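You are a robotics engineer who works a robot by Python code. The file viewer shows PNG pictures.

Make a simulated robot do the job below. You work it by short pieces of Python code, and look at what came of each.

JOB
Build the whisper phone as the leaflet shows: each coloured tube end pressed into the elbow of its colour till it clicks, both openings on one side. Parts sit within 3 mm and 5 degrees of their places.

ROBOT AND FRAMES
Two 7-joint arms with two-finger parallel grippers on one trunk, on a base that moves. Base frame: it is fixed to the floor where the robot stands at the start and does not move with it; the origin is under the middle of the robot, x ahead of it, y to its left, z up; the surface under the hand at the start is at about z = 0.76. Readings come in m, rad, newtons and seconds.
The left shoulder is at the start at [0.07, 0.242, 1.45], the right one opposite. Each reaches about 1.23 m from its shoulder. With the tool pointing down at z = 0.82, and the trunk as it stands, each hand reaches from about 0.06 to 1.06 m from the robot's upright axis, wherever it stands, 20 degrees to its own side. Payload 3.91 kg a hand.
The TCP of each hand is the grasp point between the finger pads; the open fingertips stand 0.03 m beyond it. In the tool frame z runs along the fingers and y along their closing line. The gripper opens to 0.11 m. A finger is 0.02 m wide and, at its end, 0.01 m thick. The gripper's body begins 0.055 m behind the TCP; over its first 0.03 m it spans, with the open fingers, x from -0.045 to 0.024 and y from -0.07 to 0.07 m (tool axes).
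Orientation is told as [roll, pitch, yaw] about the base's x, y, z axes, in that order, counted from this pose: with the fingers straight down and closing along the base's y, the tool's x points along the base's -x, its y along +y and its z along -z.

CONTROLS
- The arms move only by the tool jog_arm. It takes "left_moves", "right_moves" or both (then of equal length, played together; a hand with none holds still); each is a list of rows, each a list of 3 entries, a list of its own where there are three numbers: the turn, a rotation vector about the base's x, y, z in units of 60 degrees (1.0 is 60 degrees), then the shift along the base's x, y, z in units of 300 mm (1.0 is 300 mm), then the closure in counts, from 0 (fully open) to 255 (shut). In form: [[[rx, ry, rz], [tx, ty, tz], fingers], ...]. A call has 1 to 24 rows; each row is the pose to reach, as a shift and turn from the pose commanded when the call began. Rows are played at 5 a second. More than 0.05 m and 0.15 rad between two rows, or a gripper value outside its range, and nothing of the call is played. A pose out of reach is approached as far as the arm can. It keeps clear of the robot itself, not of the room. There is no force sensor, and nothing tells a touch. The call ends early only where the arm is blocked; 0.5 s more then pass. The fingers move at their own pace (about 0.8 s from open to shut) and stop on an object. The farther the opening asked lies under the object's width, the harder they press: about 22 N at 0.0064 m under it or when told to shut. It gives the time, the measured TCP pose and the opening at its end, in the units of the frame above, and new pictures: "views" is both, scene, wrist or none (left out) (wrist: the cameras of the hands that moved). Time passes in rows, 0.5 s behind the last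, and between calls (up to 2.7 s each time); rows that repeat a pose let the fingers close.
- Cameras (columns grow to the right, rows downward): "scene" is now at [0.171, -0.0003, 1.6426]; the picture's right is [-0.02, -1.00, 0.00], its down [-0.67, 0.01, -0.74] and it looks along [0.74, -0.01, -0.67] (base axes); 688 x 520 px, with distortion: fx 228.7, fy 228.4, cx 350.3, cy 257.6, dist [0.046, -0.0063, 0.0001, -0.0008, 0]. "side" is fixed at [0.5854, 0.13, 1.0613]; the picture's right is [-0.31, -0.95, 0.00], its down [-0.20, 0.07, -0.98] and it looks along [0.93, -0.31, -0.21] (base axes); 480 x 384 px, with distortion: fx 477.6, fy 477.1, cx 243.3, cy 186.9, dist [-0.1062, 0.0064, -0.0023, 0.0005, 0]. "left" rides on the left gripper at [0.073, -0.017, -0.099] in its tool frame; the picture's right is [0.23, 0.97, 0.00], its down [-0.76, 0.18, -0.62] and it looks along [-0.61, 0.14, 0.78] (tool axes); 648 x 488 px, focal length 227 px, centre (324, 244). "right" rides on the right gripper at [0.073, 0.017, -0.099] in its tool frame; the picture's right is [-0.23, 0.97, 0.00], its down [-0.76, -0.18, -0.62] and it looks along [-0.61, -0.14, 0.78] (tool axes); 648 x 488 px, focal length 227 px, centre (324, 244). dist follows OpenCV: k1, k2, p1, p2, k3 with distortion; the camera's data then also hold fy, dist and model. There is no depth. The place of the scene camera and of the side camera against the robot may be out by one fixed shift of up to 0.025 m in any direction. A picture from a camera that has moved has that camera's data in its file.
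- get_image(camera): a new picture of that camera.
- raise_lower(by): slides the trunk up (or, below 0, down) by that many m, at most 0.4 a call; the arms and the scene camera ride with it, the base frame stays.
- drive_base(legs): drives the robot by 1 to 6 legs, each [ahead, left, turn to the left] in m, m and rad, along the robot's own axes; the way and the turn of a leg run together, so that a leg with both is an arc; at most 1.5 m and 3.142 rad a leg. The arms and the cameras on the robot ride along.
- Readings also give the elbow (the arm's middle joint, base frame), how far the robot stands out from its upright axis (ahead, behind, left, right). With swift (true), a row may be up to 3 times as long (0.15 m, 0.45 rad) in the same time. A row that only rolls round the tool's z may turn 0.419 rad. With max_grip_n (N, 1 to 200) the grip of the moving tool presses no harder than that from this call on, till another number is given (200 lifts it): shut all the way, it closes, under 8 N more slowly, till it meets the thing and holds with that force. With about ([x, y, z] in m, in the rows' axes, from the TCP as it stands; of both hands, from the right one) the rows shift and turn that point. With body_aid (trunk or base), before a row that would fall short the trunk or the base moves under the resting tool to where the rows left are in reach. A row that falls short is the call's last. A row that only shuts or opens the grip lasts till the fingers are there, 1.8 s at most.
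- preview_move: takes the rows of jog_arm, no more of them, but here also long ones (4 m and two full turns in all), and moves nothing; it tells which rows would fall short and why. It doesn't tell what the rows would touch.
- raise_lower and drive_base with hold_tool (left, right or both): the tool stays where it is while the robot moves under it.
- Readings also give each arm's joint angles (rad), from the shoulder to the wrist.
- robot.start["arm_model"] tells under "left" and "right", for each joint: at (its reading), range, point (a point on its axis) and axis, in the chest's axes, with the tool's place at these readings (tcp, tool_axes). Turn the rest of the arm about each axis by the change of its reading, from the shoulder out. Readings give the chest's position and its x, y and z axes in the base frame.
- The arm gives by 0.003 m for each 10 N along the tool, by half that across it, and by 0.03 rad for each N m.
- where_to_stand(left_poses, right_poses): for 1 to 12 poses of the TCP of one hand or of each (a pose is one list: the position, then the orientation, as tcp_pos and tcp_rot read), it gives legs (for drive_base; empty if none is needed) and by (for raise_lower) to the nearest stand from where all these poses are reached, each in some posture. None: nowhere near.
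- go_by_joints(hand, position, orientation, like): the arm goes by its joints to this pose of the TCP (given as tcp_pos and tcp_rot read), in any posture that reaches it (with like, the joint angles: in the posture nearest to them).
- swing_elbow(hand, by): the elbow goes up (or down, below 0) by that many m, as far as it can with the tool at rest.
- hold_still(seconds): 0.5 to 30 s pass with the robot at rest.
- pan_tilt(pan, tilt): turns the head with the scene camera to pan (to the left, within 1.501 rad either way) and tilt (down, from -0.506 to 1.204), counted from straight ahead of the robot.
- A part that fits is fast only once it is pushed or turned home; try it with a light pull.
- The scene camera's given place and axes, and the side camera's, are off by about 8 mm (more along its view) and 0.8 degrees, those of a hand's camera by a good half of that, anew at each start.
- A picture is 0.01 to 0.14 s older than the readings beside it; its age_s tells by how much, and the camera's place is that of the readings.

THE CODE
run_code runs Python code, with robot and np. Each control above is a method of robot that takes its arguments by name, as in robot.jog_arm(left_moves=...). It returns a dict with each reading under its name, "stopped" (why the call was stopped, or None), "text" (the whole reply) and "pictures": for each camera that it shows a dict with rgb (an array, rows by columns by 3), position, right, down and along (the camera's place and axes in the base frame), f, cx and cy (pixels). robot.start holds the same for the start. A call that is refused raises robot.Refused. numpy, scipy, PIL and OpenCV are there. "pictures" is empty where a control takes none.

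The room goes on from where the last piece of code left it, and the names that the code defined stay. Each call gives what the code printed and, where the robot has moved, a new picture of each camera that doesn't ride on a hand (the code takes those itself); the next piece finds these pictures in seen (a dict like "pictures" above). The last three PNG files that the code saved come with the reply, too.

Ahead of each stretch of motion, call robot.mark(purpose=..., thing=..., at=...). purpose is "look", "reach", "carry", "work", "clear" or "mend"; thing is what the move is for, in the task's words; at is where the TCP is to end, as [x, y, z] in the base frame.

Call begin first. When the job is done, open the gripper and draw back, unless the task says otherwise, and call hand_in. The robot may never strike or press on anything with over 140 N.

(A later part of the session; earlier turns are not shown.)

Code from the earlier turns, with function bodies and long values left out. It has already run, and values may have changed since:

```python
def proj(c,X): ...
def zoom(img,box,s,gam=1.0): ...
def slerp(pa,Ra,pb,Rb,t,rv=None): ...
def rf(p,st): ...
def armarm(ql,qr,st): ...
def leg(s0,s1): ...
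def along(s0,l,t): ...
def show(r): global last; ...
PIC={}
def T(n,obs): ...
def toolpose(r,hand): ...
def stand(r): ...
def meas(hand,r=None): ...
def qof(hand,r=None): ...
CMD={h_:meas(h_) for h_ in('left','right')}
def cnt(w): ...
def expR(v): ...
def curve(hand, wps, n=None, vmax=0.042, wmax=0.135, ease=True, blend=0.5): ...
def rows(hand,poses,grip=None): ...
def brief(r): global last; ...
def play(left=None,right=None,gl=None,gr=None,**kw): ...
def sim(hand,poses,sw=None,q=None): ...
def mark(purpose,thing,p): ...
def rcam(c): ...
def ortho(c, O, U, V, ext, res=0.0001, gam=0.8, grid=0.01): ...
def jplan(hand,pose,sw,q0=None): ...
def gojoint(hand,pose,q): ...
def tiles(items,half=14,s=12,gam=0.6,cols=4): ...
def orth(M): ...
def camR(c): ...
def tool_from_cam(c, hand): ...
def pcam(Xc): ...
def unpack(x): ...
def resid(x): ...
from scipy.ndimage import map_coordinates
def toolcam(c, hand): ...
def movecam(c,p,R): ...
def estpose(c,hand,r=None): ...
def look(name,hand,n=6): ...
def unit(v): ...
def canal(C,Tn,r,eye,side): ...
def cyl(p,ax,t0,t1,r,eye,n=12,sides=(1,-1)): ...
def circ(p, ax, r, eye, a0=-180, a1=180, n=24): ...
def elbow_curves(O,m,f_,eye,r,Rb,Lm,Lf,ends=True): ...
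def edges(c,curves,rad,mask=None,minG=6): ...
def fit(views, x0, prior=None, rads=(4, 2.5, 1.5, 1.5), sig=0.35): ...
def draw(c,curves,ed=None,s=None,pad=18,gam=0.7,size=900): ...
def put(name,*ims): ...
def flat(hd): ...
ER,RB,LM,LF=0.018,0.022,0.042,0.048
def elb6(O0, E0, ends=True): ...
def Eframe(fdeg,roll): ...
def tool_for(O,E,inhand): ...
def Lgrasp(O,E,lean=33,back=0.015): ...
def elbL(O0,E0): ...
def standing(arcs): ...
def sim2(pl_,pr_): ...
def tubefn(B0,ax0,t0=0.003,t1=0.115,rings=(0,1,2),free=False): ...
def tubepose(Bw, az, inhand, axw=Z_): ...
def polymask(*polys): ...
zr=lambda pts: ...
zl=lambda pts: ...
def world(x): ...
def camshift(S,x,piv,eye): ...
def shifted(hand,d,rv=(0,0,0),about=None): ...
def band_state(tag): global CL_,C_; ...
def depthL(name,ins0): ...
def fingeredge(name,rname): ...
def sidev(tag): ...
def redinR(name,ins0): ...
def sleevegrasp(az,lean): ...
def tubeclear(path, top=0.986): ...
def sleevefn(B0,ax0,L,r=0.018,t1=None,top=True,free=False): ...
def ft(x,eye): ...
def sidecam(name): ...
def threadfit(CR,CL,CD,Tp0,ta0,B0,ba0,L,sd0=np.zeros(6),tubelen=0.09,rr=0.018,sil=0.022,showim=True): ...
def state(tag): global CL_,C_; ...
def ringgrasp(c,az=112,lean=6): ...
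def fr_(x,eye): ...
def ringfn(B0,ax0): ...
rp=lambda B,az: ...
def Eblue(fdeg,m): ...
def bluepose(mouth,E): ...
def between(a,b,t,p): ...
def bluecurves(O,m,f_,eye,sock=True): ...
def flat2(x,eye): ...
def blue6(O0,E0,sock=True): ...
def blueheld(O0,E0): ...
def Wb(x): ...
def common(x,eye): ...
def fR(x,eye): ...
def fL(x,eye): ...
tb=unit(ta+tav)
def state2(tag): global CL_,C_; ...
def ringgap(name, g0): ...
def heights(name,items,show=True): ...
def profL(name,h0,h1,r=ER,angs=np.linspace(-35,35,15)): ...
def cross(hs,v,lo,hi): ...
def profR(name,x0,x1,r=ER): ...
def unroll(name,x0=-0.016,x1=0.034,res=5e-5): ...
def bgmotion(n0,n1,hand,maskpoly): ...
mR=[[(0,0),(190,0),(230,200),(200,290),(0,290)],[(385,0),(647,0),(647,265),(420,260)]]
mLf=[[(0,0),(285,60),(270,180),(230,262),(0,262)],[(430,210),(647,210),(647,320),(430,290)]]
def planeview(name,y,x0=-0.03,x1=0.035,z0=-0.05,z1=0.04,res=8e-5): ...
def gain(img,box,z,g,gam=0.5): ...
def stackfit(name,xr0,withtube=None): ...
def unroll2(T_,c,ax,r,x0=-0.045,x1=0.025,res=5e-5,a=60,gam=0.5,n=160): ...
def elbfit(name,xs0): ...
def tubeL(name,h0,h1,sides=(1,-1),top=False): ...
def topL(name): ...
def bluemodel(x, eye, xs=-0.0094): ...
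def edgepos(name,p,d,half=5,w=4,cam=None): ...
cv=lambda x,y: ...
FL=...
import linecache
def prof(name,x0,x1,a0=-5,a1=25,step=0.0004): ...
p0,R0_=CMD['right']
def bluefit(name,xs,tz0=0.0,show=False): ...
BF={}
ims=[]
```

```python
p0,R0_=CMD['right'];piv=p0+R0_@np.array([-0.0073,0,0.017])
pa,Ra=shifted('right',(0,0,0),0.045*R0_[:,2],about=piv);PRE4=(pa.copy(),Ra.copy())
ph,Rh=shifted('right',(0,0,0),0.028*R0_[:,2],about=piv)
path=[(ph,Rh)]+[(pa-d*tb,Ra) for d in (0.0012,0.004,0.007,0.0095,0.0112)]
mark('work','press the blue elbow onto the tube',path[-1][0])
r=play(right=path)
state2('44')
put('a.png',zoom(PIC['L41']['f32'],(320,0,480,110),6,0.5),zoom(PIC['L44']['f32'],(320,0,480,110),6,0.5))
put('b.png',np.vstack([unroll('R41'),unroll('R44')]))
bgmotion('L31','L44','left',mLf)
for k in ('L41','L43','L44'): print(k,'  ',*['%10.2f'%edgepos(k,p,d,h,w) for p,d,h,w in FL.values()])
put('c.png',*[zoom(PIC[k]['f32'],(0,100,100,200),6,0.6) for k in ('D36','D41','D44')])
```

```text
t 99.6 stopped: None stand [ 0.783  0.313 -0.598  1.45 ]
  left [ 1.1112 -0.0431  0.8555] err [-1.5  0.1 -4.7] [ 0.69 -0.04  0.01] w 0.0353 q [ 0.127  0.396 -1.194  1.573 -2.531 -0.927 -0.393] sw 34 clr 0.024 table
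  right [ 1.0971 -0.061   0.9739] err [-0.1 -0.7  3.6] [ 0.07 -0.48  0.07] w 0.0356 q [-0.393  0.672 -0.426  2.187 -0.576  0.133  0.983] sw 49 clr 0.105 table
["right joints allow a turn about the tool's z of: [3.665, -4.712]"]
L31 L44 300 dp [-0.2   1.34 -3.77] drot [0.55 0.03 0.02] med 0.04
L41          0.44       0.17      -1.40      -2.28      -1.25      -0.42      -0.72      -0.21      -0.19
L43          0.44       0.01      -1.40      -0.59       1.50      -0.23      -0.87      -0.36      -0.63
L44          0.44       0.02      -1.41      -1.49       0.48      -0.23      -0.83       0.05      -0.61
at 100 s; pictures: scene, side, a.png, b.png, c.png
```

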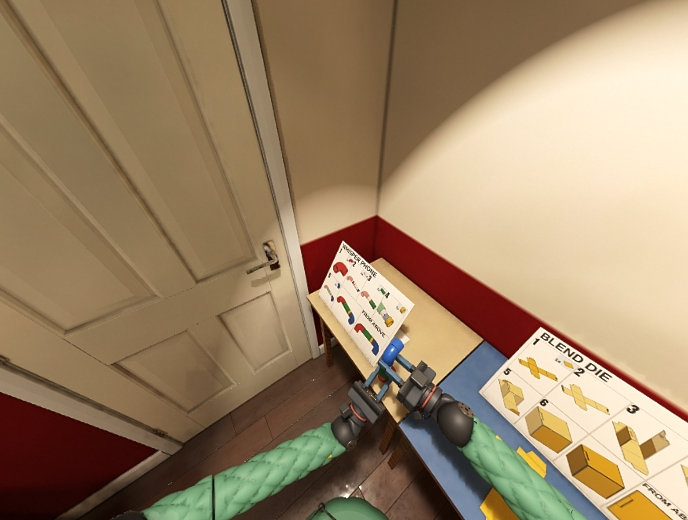

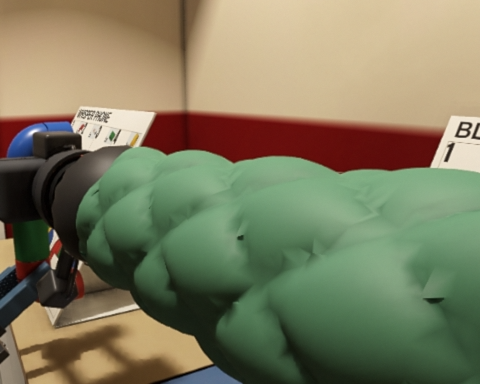

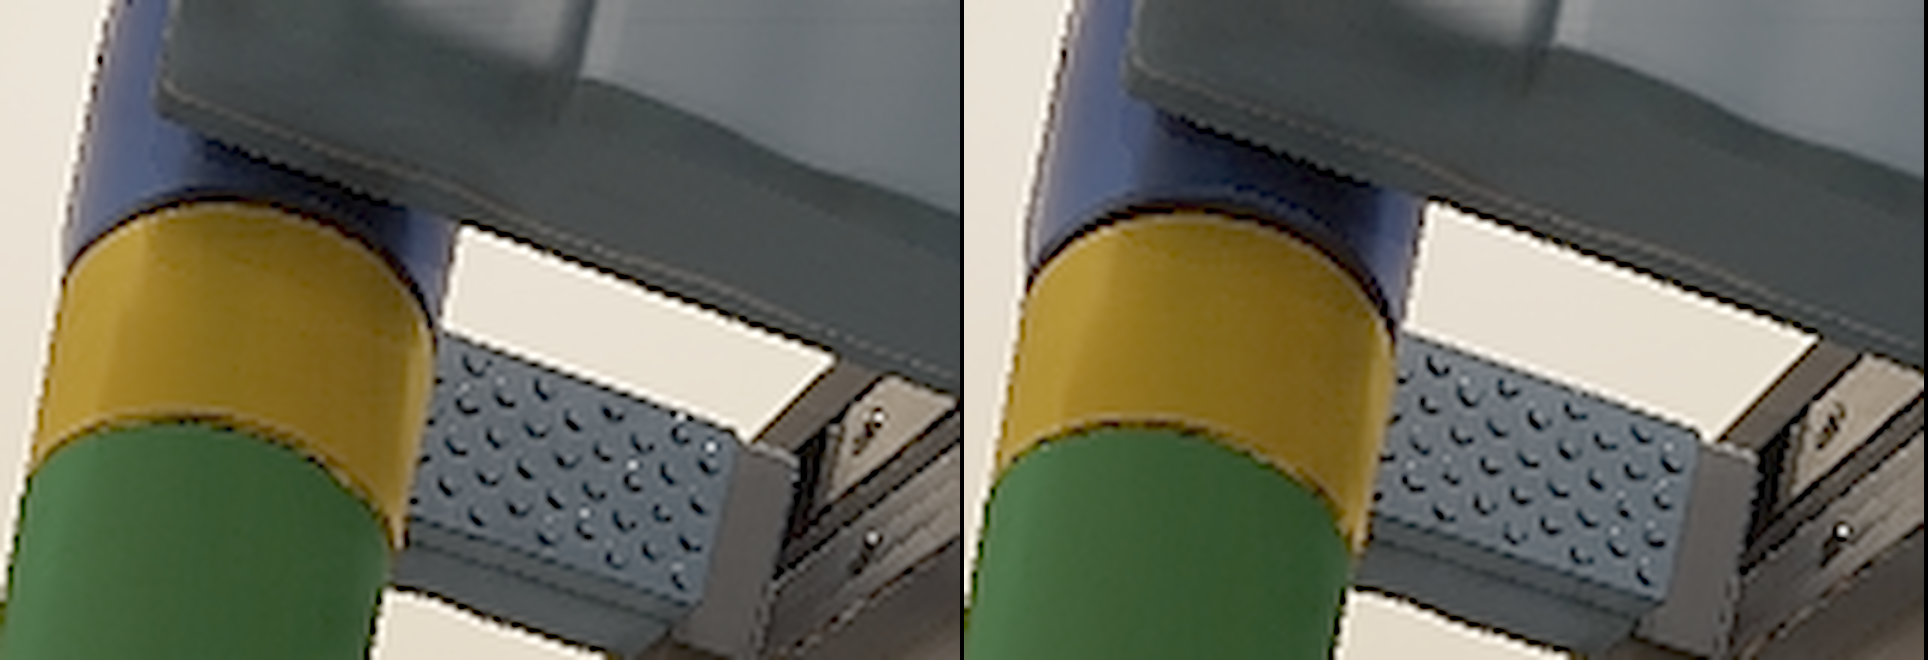

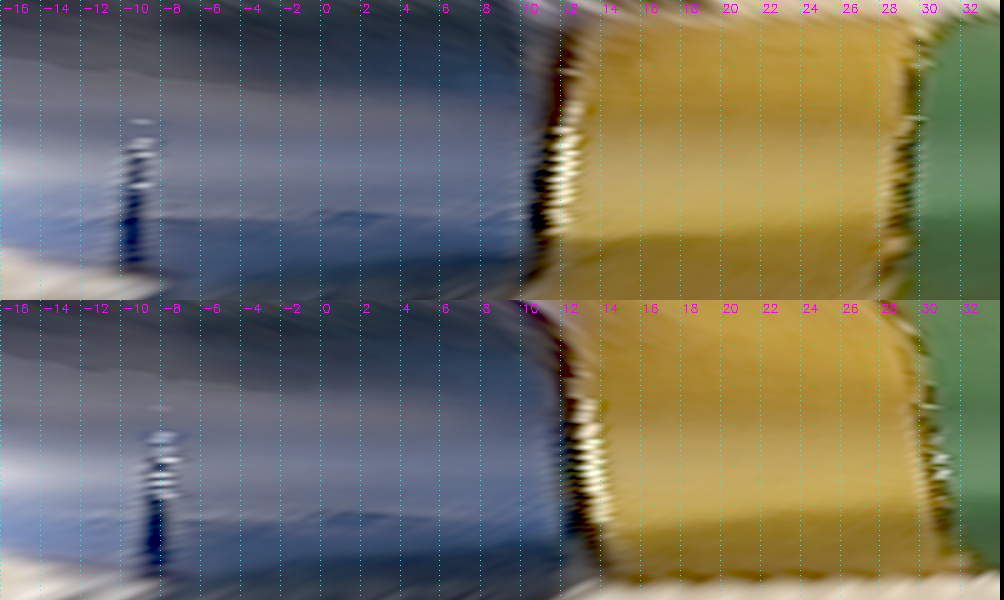

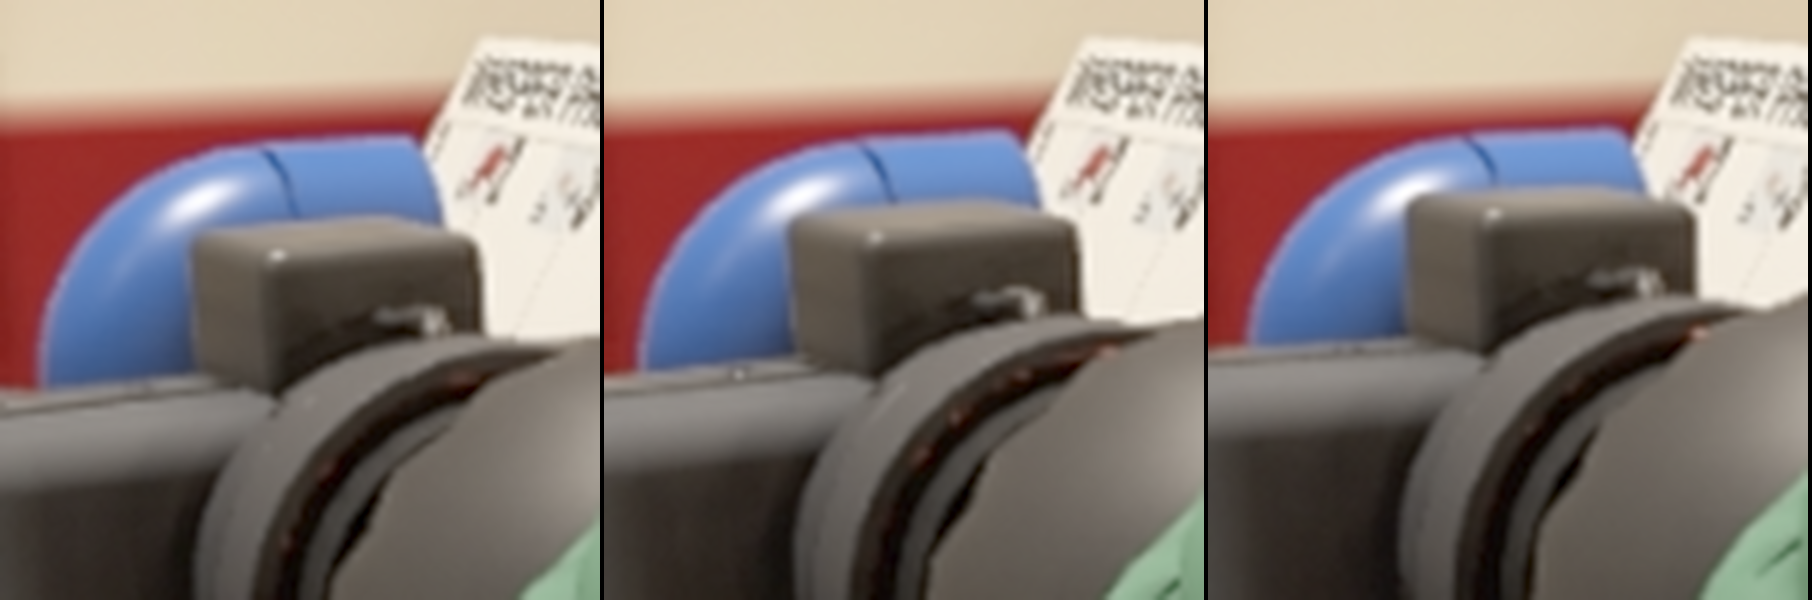

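```python
p1,R1_=CMD['right'];PRESS4=(p1.copy(),R1_.copy())
path=[(p1+d*tb,R1_) for d in (0.003,0.0055,0.007,0.0076)]
mark('work','ease off and try the blue elbow with a light pull',p1+0.010*tb)
r=play(right=path)
state2('45')
put('a.png',zoom(PIC['L44']['f32'],(320,0,480,110),6,0.5),zoom(PIC['L45']['f32'],(320,0,480,110),6,0.5))
put('b.png',np.vstack([unroll('R44'),unroll('R45')]))
bgmotion('L31','L45','left',mLf)
for k in ('L44','L45'): print(k,'  ',*['%10.2f'%edgepos(k,p,d,h,w) for p,d,h,w in FL.values()])
```

```text
t 100.5 stopped: None stand [ 0.783  0.313 -0.598  1.45 ]
  left [ 1.1126 -0.0436  0.8605] err [-0.  -0.4  0.3] [ 0.23 -0.07 -0.06] w 0.0353 q [ 0.129  0.394 -1.192  1.576 -2.531 -0.929 -0.393] sw 34 clr 0.025 table
  right [ 1.0987 -0.0614  0.9785] err [ 1.5 -1.1  0.6] [-0.06 -0.16  0.08] w 0.0356 q [-0.386  0.684 -0.433  2.196 -0.572  0.117  0.986] sw 50 clr 0.109 table
["right joints allow a turn about the tool's z of: [3.84, -4.712]"]
L31 L45 299 dp [-0.14  0.04 -0.24] drot [0.17 0.05 0.01] med 0.04
L44          0.44       0.02      -1.41      -1.49       0.48      -0.23      -0.83       0.05      -0.61
L45          0.45       0.01      -1.40      -1.48       0.50      -0.23      -0.84       0.05      -1.15
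at 101 s; pictures: scene, side, o.png, a.png, b.png
```

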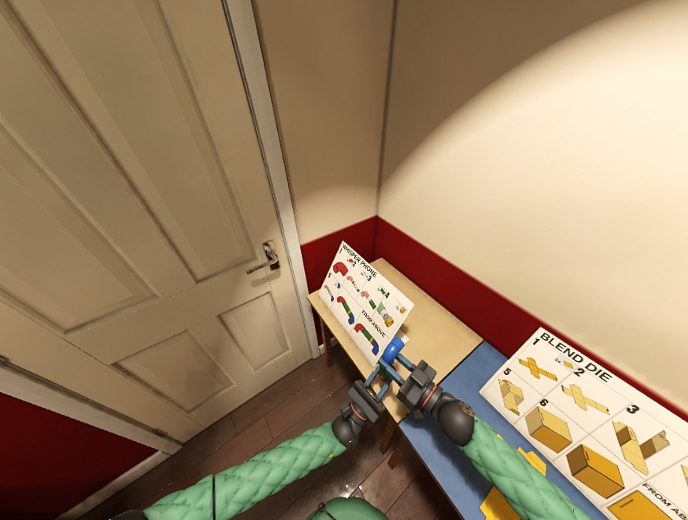

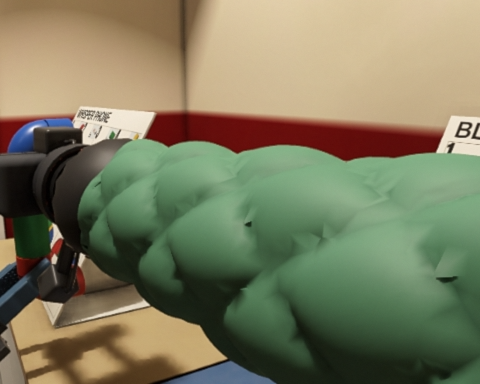

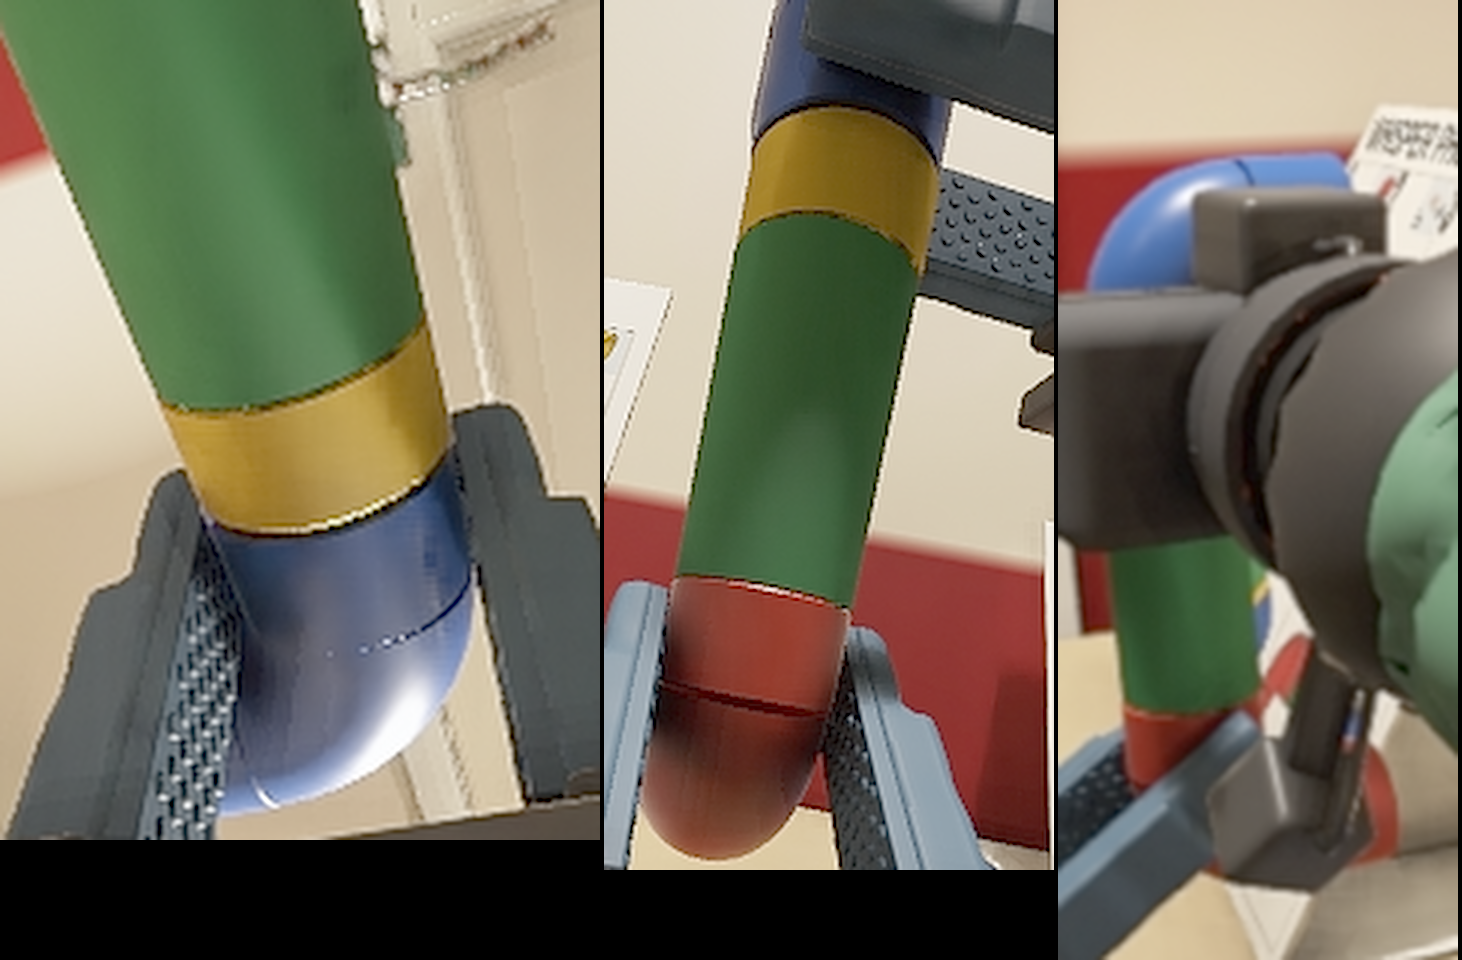

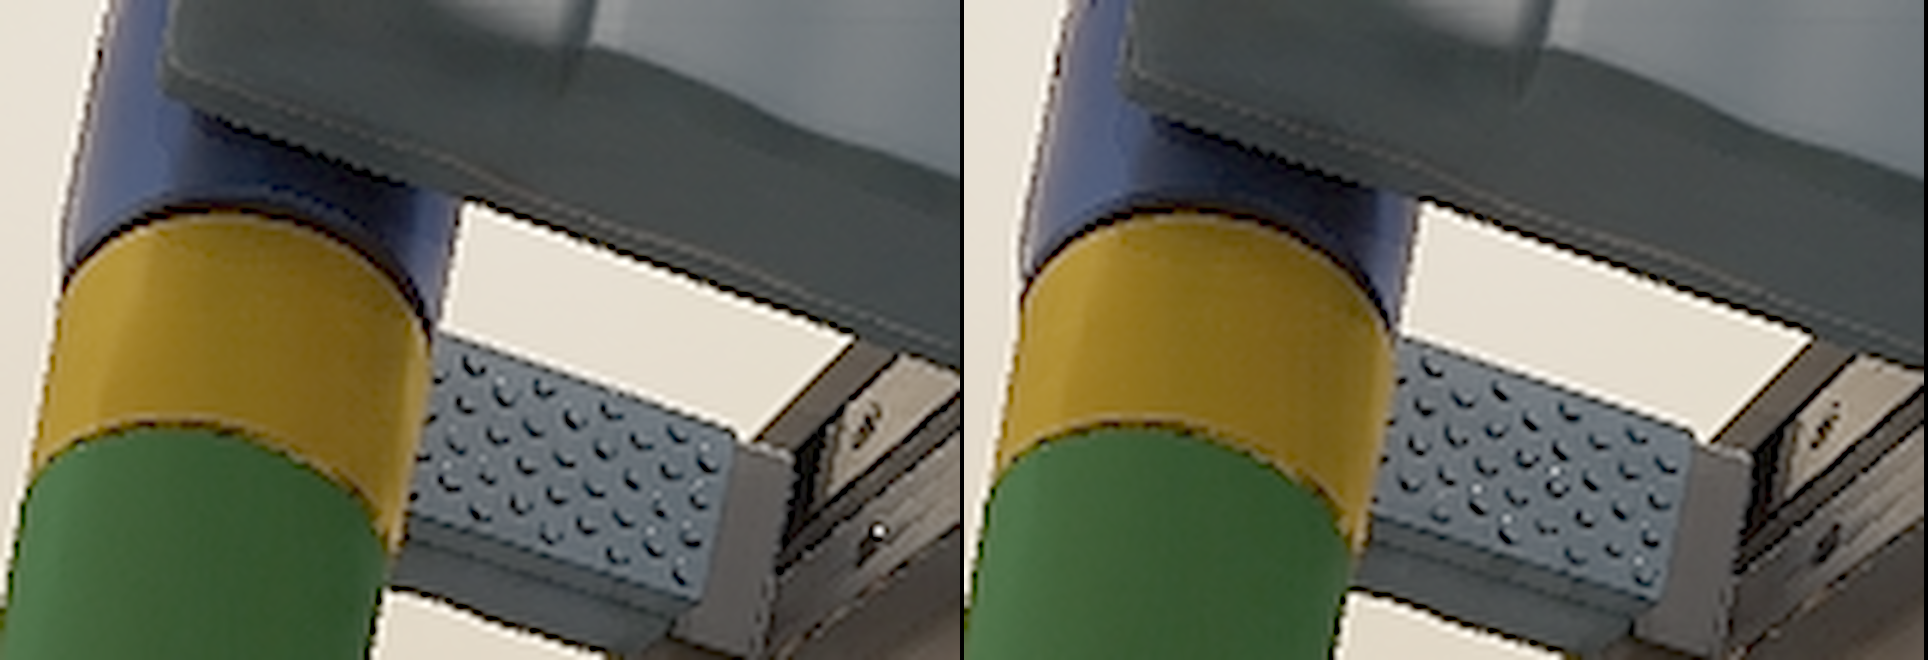

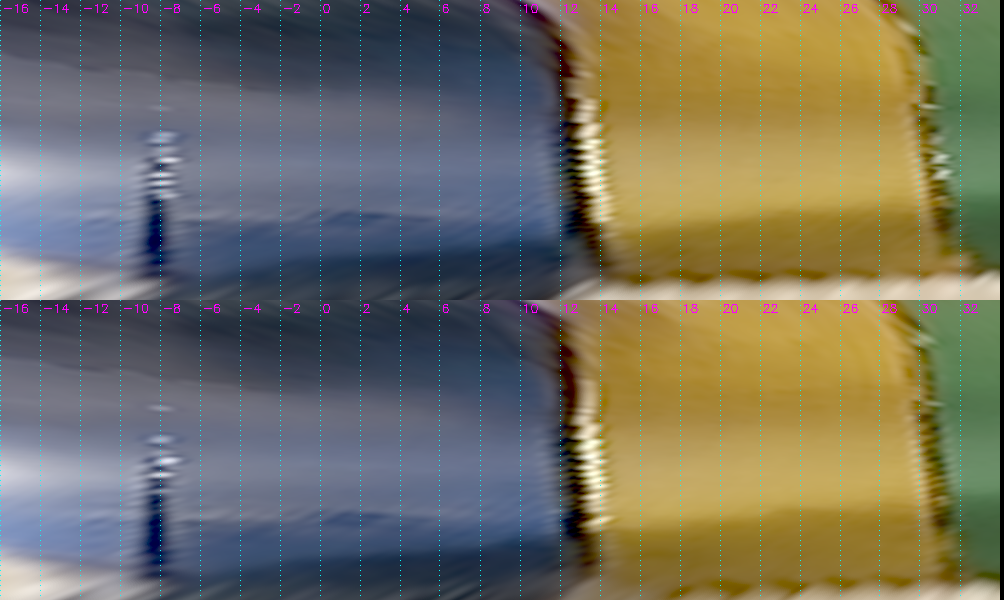

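```python
p1,R1_=CMD['right'];ZERO4=(p1.copy(),R1_.copy())
path=[(p1+d*tb,R1_) for d in (0.0008,0.0016,0.0023)]
r=play(right=path)
state2('46')
put('a.png',zoom(PIC['L45']['f32'],(320,0,480,110),6,0.5),zoom(PIC['L46']['f32'],(320,0,480,110),6,0.5))
put('b.png',np.vstack([unroll('R45'),unroll('R46')]))
bgmotion('L31','L46','left',mLf);bgmotion('R45','R46','right',mR)
for k in ('L45','L46'): print(k,'  ',*['%10.2f'%edgepos(k,p,d,h,w) for p,d,h,w in FL.values()])
```

```text
t 101.6 stopped: None stand [ 0.783  0.313 -0.598  1.45 ]
  left [ 1.1125 -0.0435  0.861 ] err [-0.2 -0.3  0.8] [ 0.05 -0.07 -0.01] w 0.0353 q [ 0.129  0.394 -1.194  1.576 -2.532 -0.932 -0.393] sw 34 clr 0.025 table
  right [ 1.0978 -0.0596  0.9791] err [ 0.6  0.7 -1.1] [-0.22 -0.06  0.14] w 0.0356 q [-0.386  0.688 -0.436  2.201 -0.572  0.11   0.984] sw 50 clr 0.111 table
["right joints allow a turn about the tool's z of: [3.84, -4.712]"]
L31 L46 300 dp [-0.27  0.13  0.3 ] drot [-0.07 -0.03 -0.02] med 0.04
R45 R46 231 dp [-0.4   1.11  1.27] drot [-0.16  0.17 -0.04] med 0.28
L45          0.45       0.01      -1.40      -1.48       0.50      -0.23      -0.84       0.05      -1.15
L46          0.44       0.02      -1.36      -1.38       0.40      -0.23      -0.76      -0.34      -1.58
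at 102 s; pictures: scene, side, o.png, a.png, b.png
```

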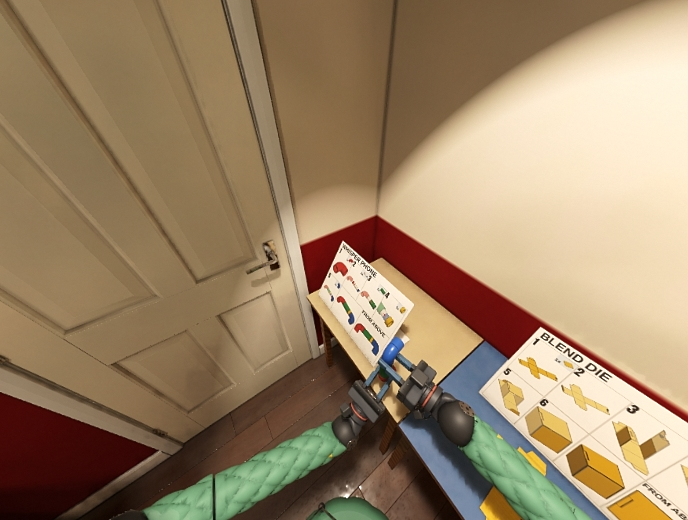

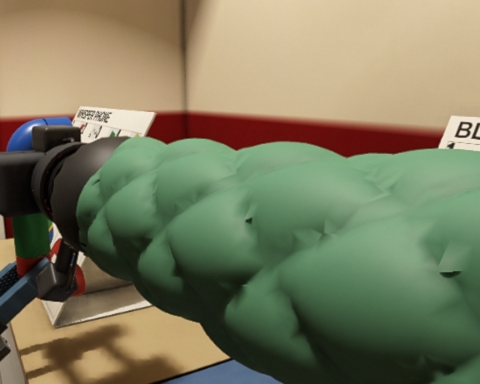

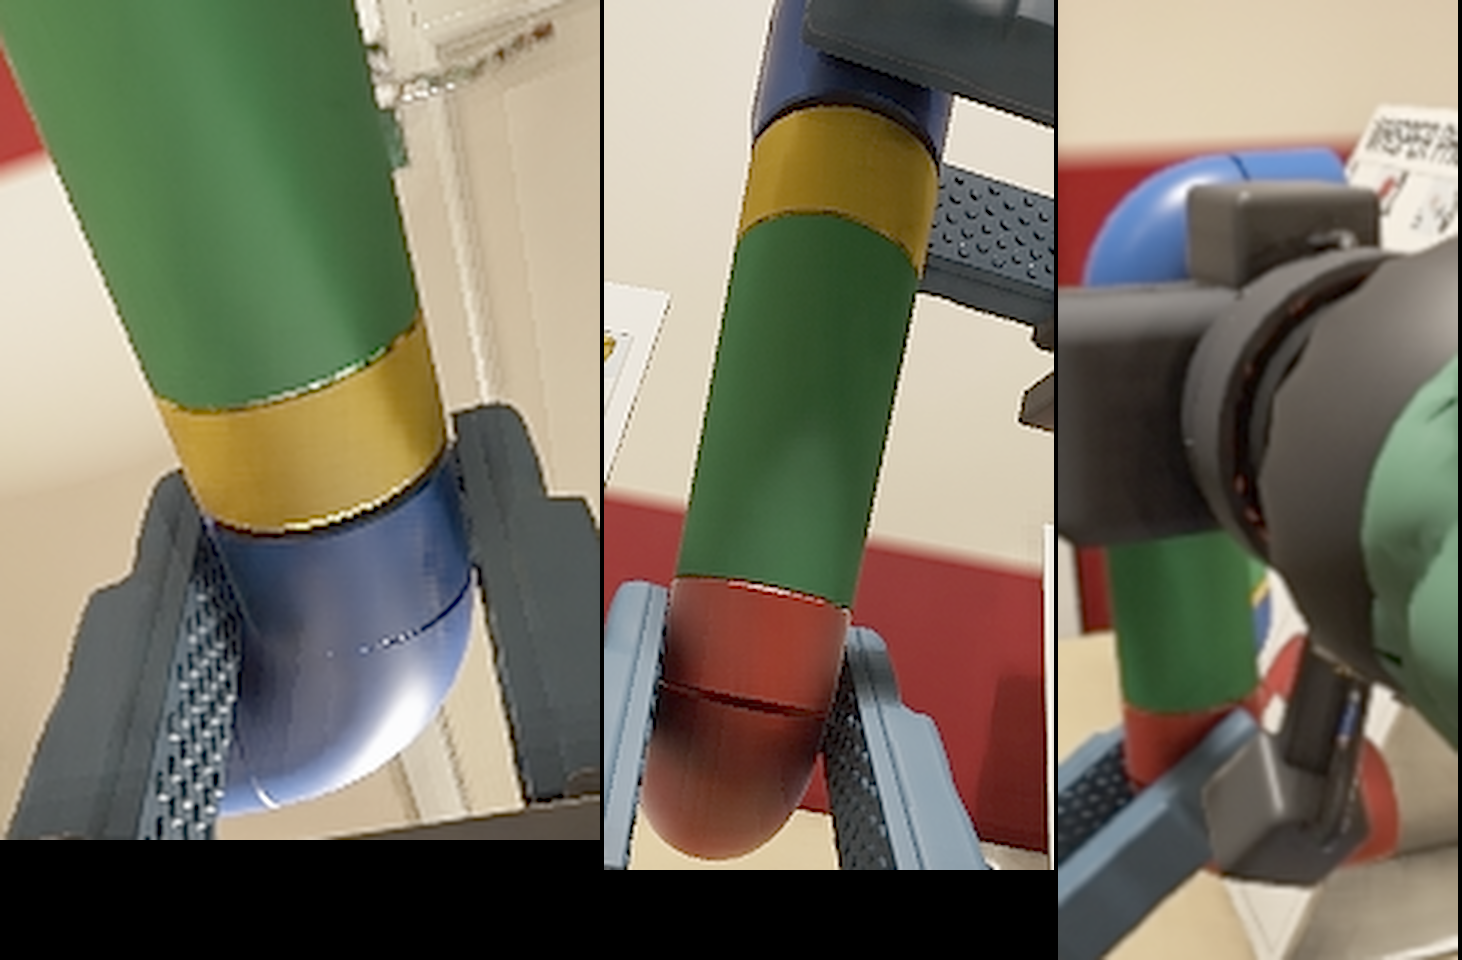

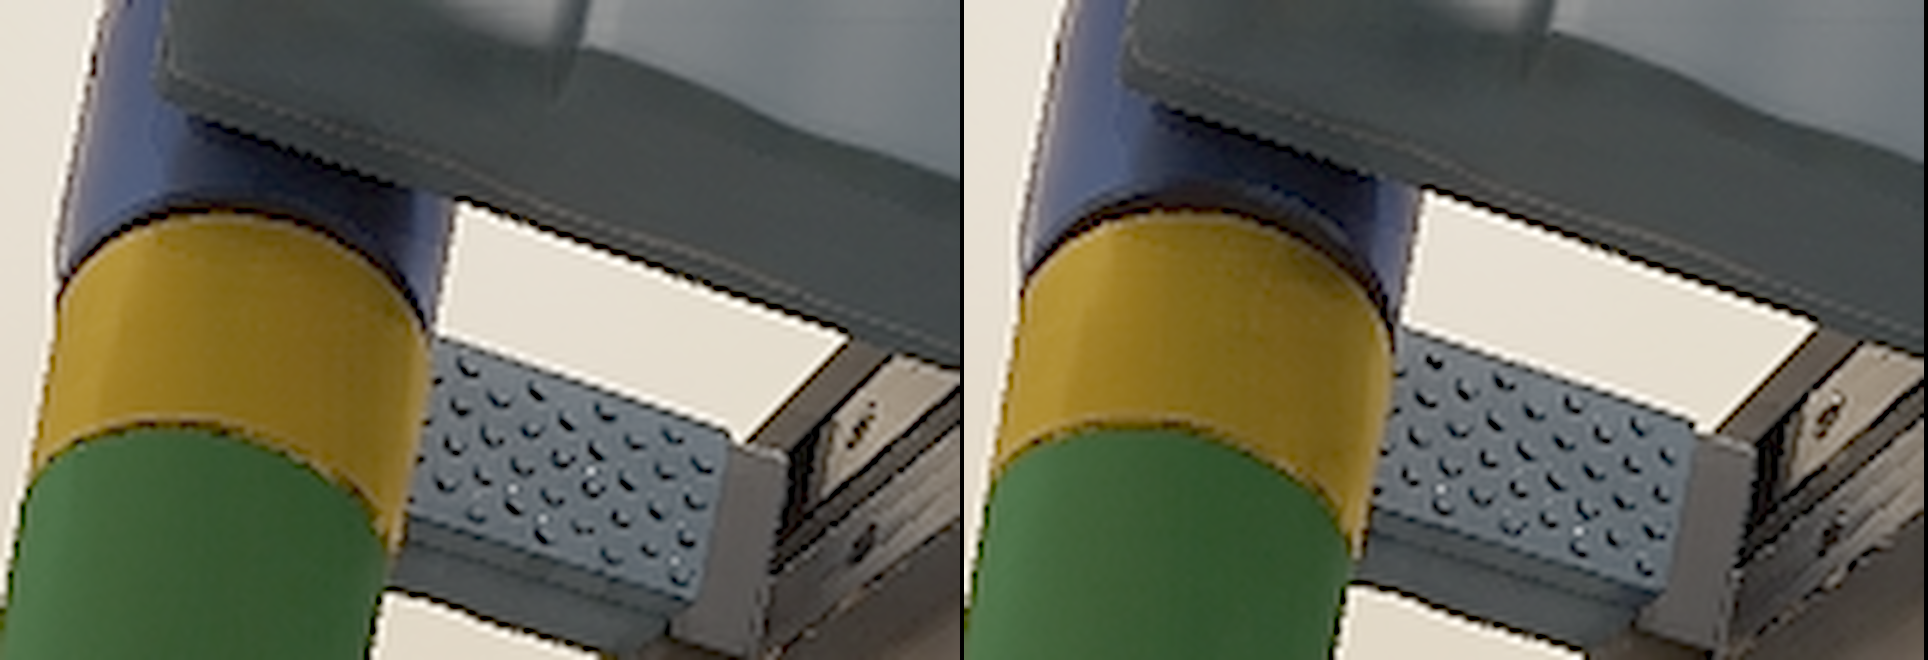

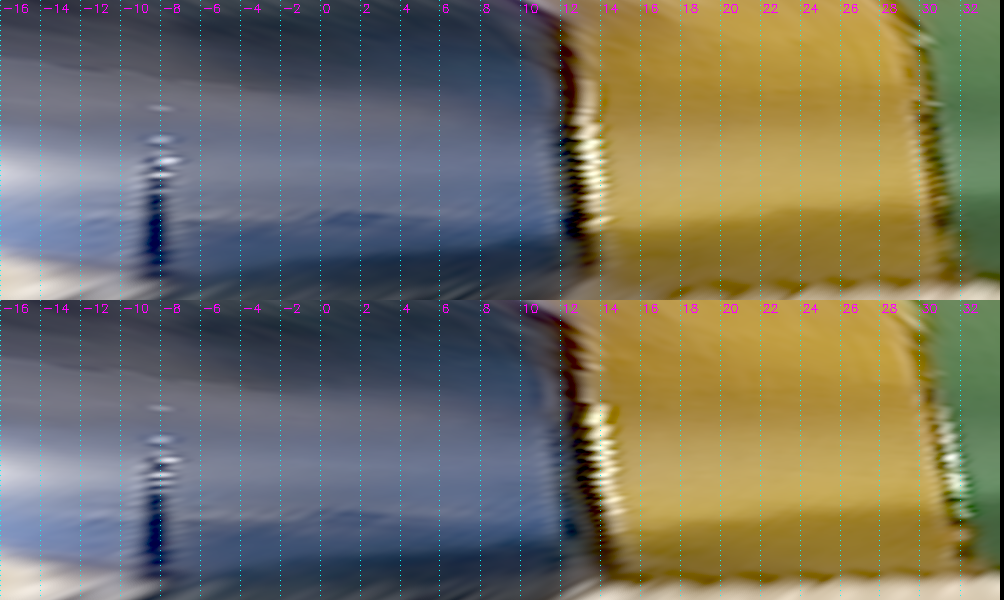

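```python
p1,R1_=CMD['right']
path=[(p1+d*tb,R1_) for d in (0.0008,0.0015)]
r=play(right=path)
state2('47')
put('a.png',zoom(PIC['L46']['f32'],(320,0,480,110),6,0.5),zoom(PIC['L47']['f32'],(320,0,480,110),6,0.5))
put('b.png',np.vstack([unroll('R45'),unroll('R46'),unroll('R47')]))
bgmotion('L31','L47','left',mLf);bgmotion('R45','R47','right',mR)
for k in ('L46','L47'): print(k,'  ',*['%10.2f'%edgepos(k,p,d,h,w) for p,d,h,w in FL.values()])
```

```text
t 102.2 stopped: None stand [ 0.783  0.313 -0.598  1.45 ]
  left [ 1.1124 -0.0436  0.8609] err [-0.2 -0.4  0.7] [ 0.05 -0.07 -0.01] w 0.0353 q [ 0.129  0.394 -1.194  1.576 -2.532 -0.932 -0.393] sw 34 clr 0.025 table
  right [ 1.0981 -0.0605  0.9815] err [ 0.9 -0.2 -0.2] [-0.34 -0.06  0.08] w 0.0356 q [-0.384  0.689 -0.436  2.204 -0.572  0.105  0.986] sw 50 clr 0.113 table
["right joints allow a turn about the tool's z of: [3.84, -4.712]"]
L31 L47 300 dp [-0.37  0.09  0.21] drot [-0.04 -0.01 -0.01] med 0.04
R45 R47 231 dp [-0.46  0.99  3.07] drot [-0.23  0.09 -0.  ] med 0.42
L46          0.44       0.02      -1.36      -1.38       0.40      -0.23      -0.76      -0.34      -1.58
L47          0.45       0.01      -1.38      -1.39       0.38      -0.23      -0.76      -0.34      -1.36
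at 102 s; pictures: scene, side, o.png, a.png, b.png
```

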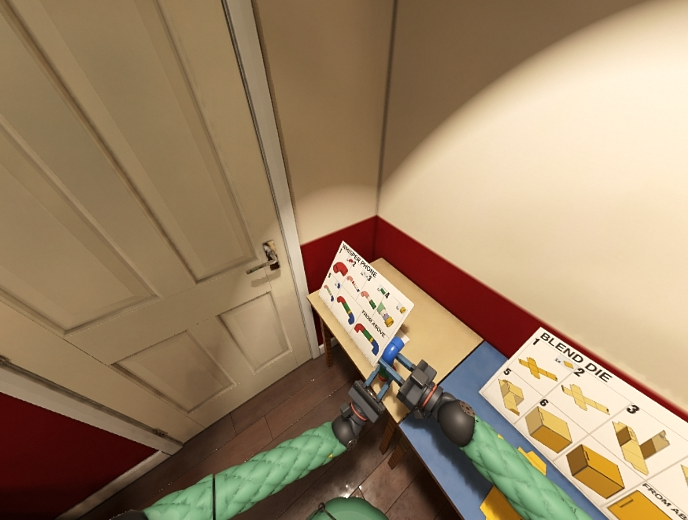

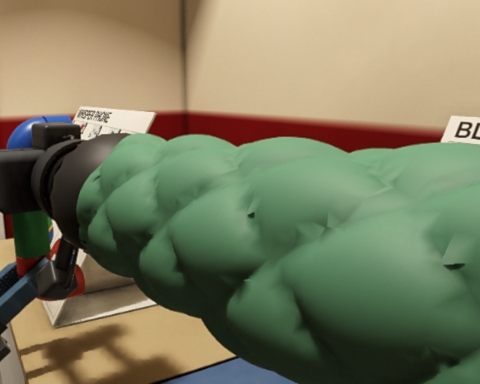

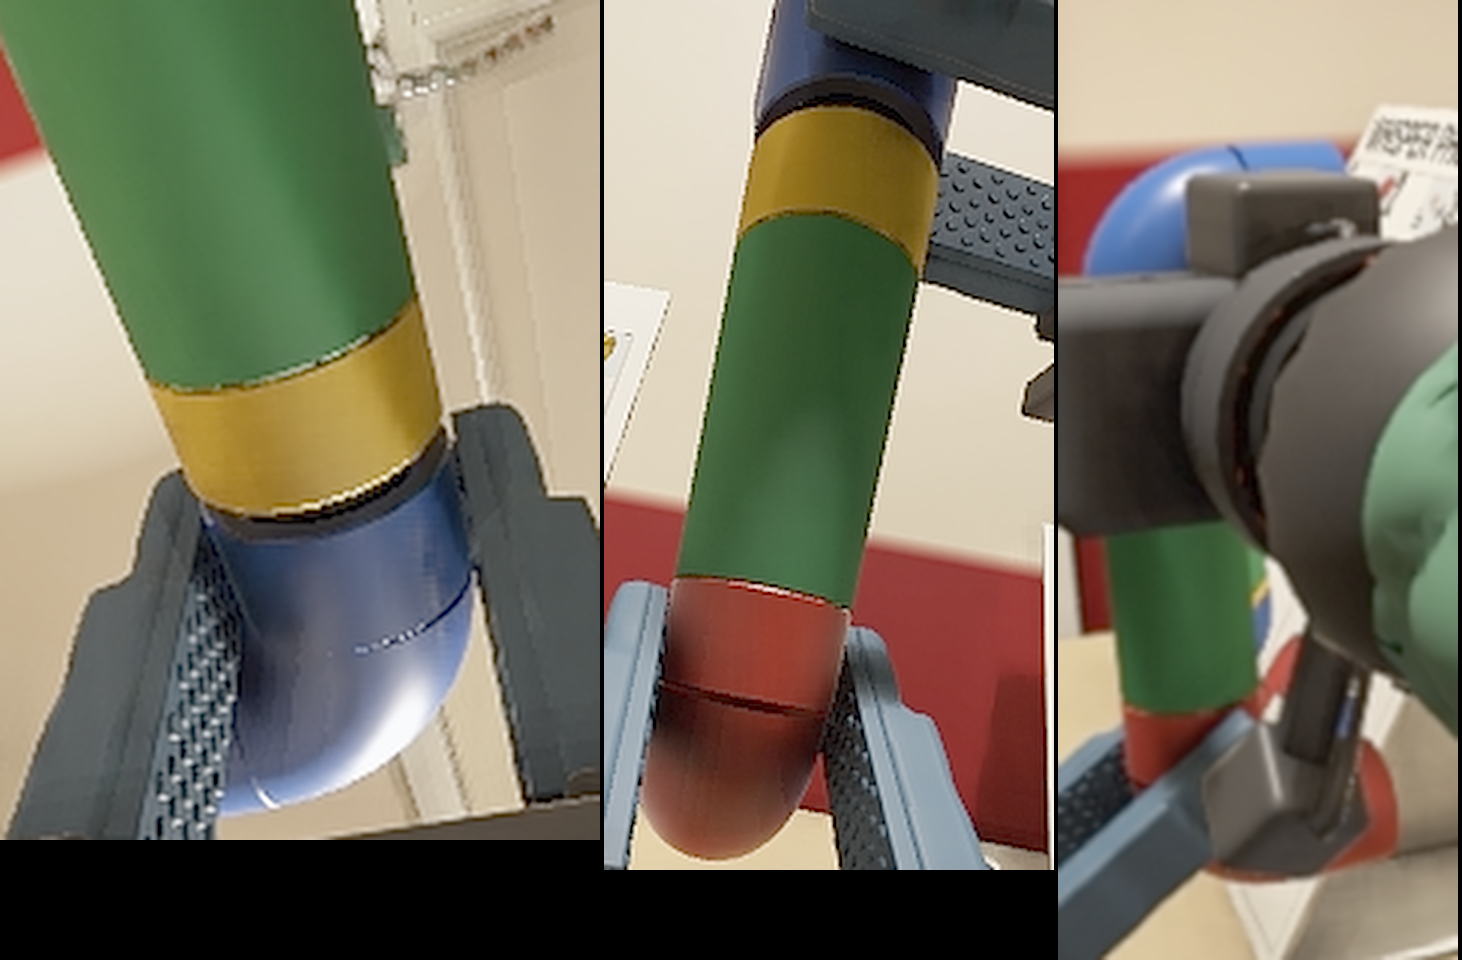

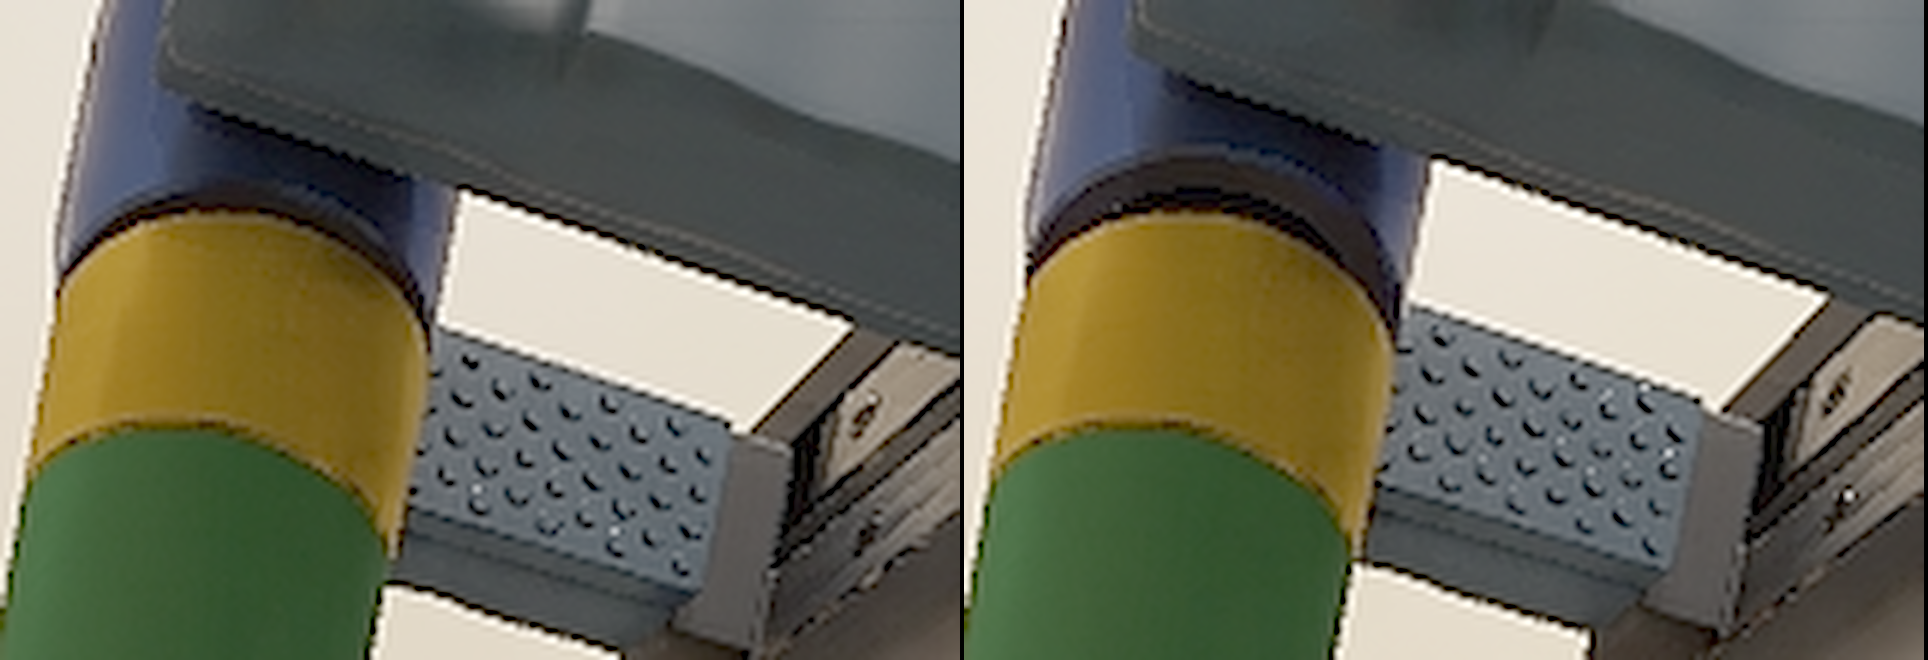

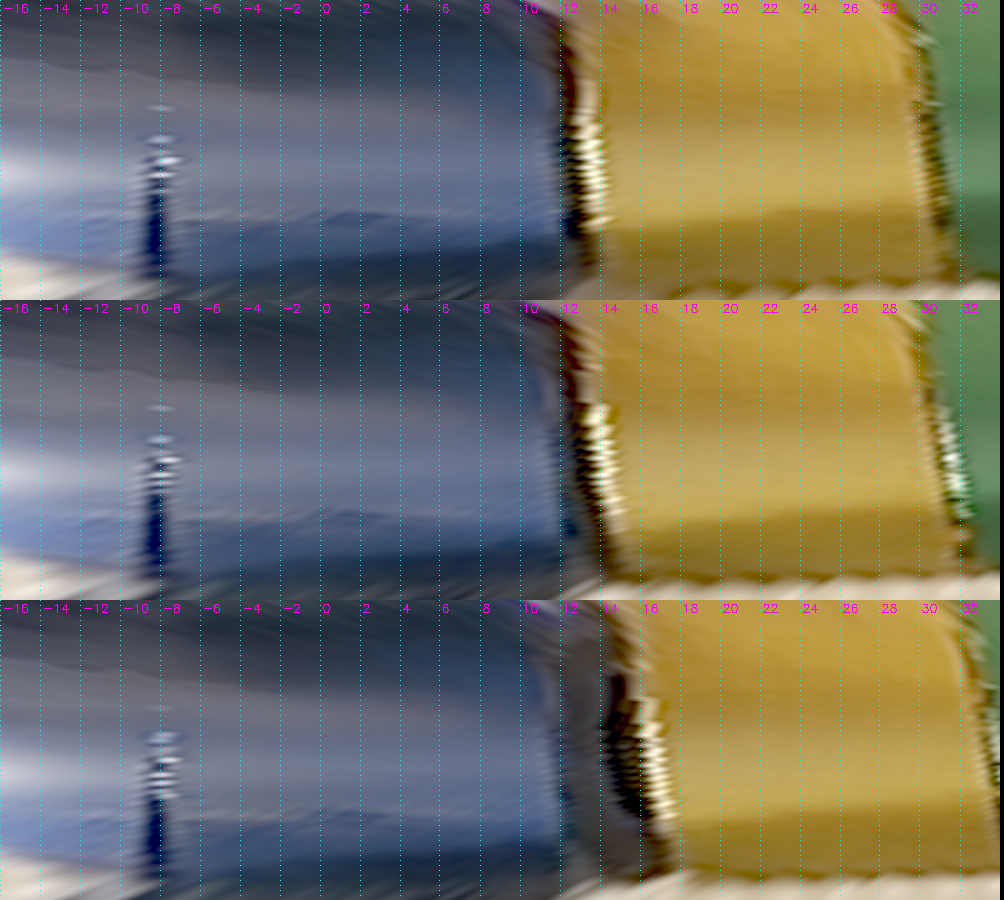

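```python
def ringtop(name):
    T_=toolcam(PIC[name],'right');arc=circ(np.array([0,0,0.0177]),np.array([1.,0,0]),ER,T_['position'],-5,25,15)[0]
    xs=np.arange(0.006,0.022,0.00005);v=np.array([map_coordinates(T_['f32'][...,0],proj(T_,arc+[x,0,0])[:,::-1].T,order=1).mean() for x in xs])
    return xs[np.argmax(v>100)]*1e3
print([(k,round(ringtop(k),2)) for k in ('R44','R45','R46','R47')])
p1,R1_=CMD['right'];OUT4=(p1.copy(),R1_.copy())
mark('work','press the tube ends home till they click',p1-0.008*tb)
import io,contextlib
for i,d in enumerate((0.002,0.0032,0.0044,0.0056,0.0068,0.008)):
    with contextlib.redirect_stdout(io.StringIO()): r=play(right=[(p1-d*tb,R1_)])
    tag='48%s'%'abcdef'[i];look('R'+tag,'right',3);look('L'+tag,'left',3)
    g=ringtop('R'+tag);print('down %.1f ring top %.2f'%(d*1e3,g),end='  ');bgmotion('L31','L'+tag,'left',mLf)
    if g<ringtop('R45')+0.25: break
put('b.png',np.vstack([unroll('R48'+c) for c in 'abcdef'[:i+1]]))
```

```text
[('R44', np.float64(13.25)), ('R45', np.float64(13.2)), ('R46', np.float64(13.85)), ('R47', np.float64(16.4))]
down 2.0 ring top 15.60  L31 L48a 300 dp [-0.31  0.27 -0.45] drot [ 0.02 -0.03 -0.04] med 0.04
down 3.2 ring top 15.55  L31 L48b 300 dp [-0.13  0.38 -0.86] drot [ 0.08 -0.01 -0.01] med 0.03
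down 4.4 ring top 15.40  L31 L48c 299 dp [-0.05  0.53 -1.06] drot [ 0.08 -0.01 -0.01] med 0.04
down 5.6 ring top 13.95  L31 L48d 300 dp [ 0.1   0.55 -1.18] drot [0.21 0.04 0.03] med 0.04
down 6.8 ring top 13.85  L31 L48e 299 dp [ 0.05  0.63 -1.65] drot [0.26 0.06 0.03] med 0.03
down 8.0 ring top 14.05  L31 L48f 299 dp [-0.21  0.67 -2.25] drot [0.4  0.01 0.04] med 0.03
at 105 s; pictures: scene, side, b.png
```

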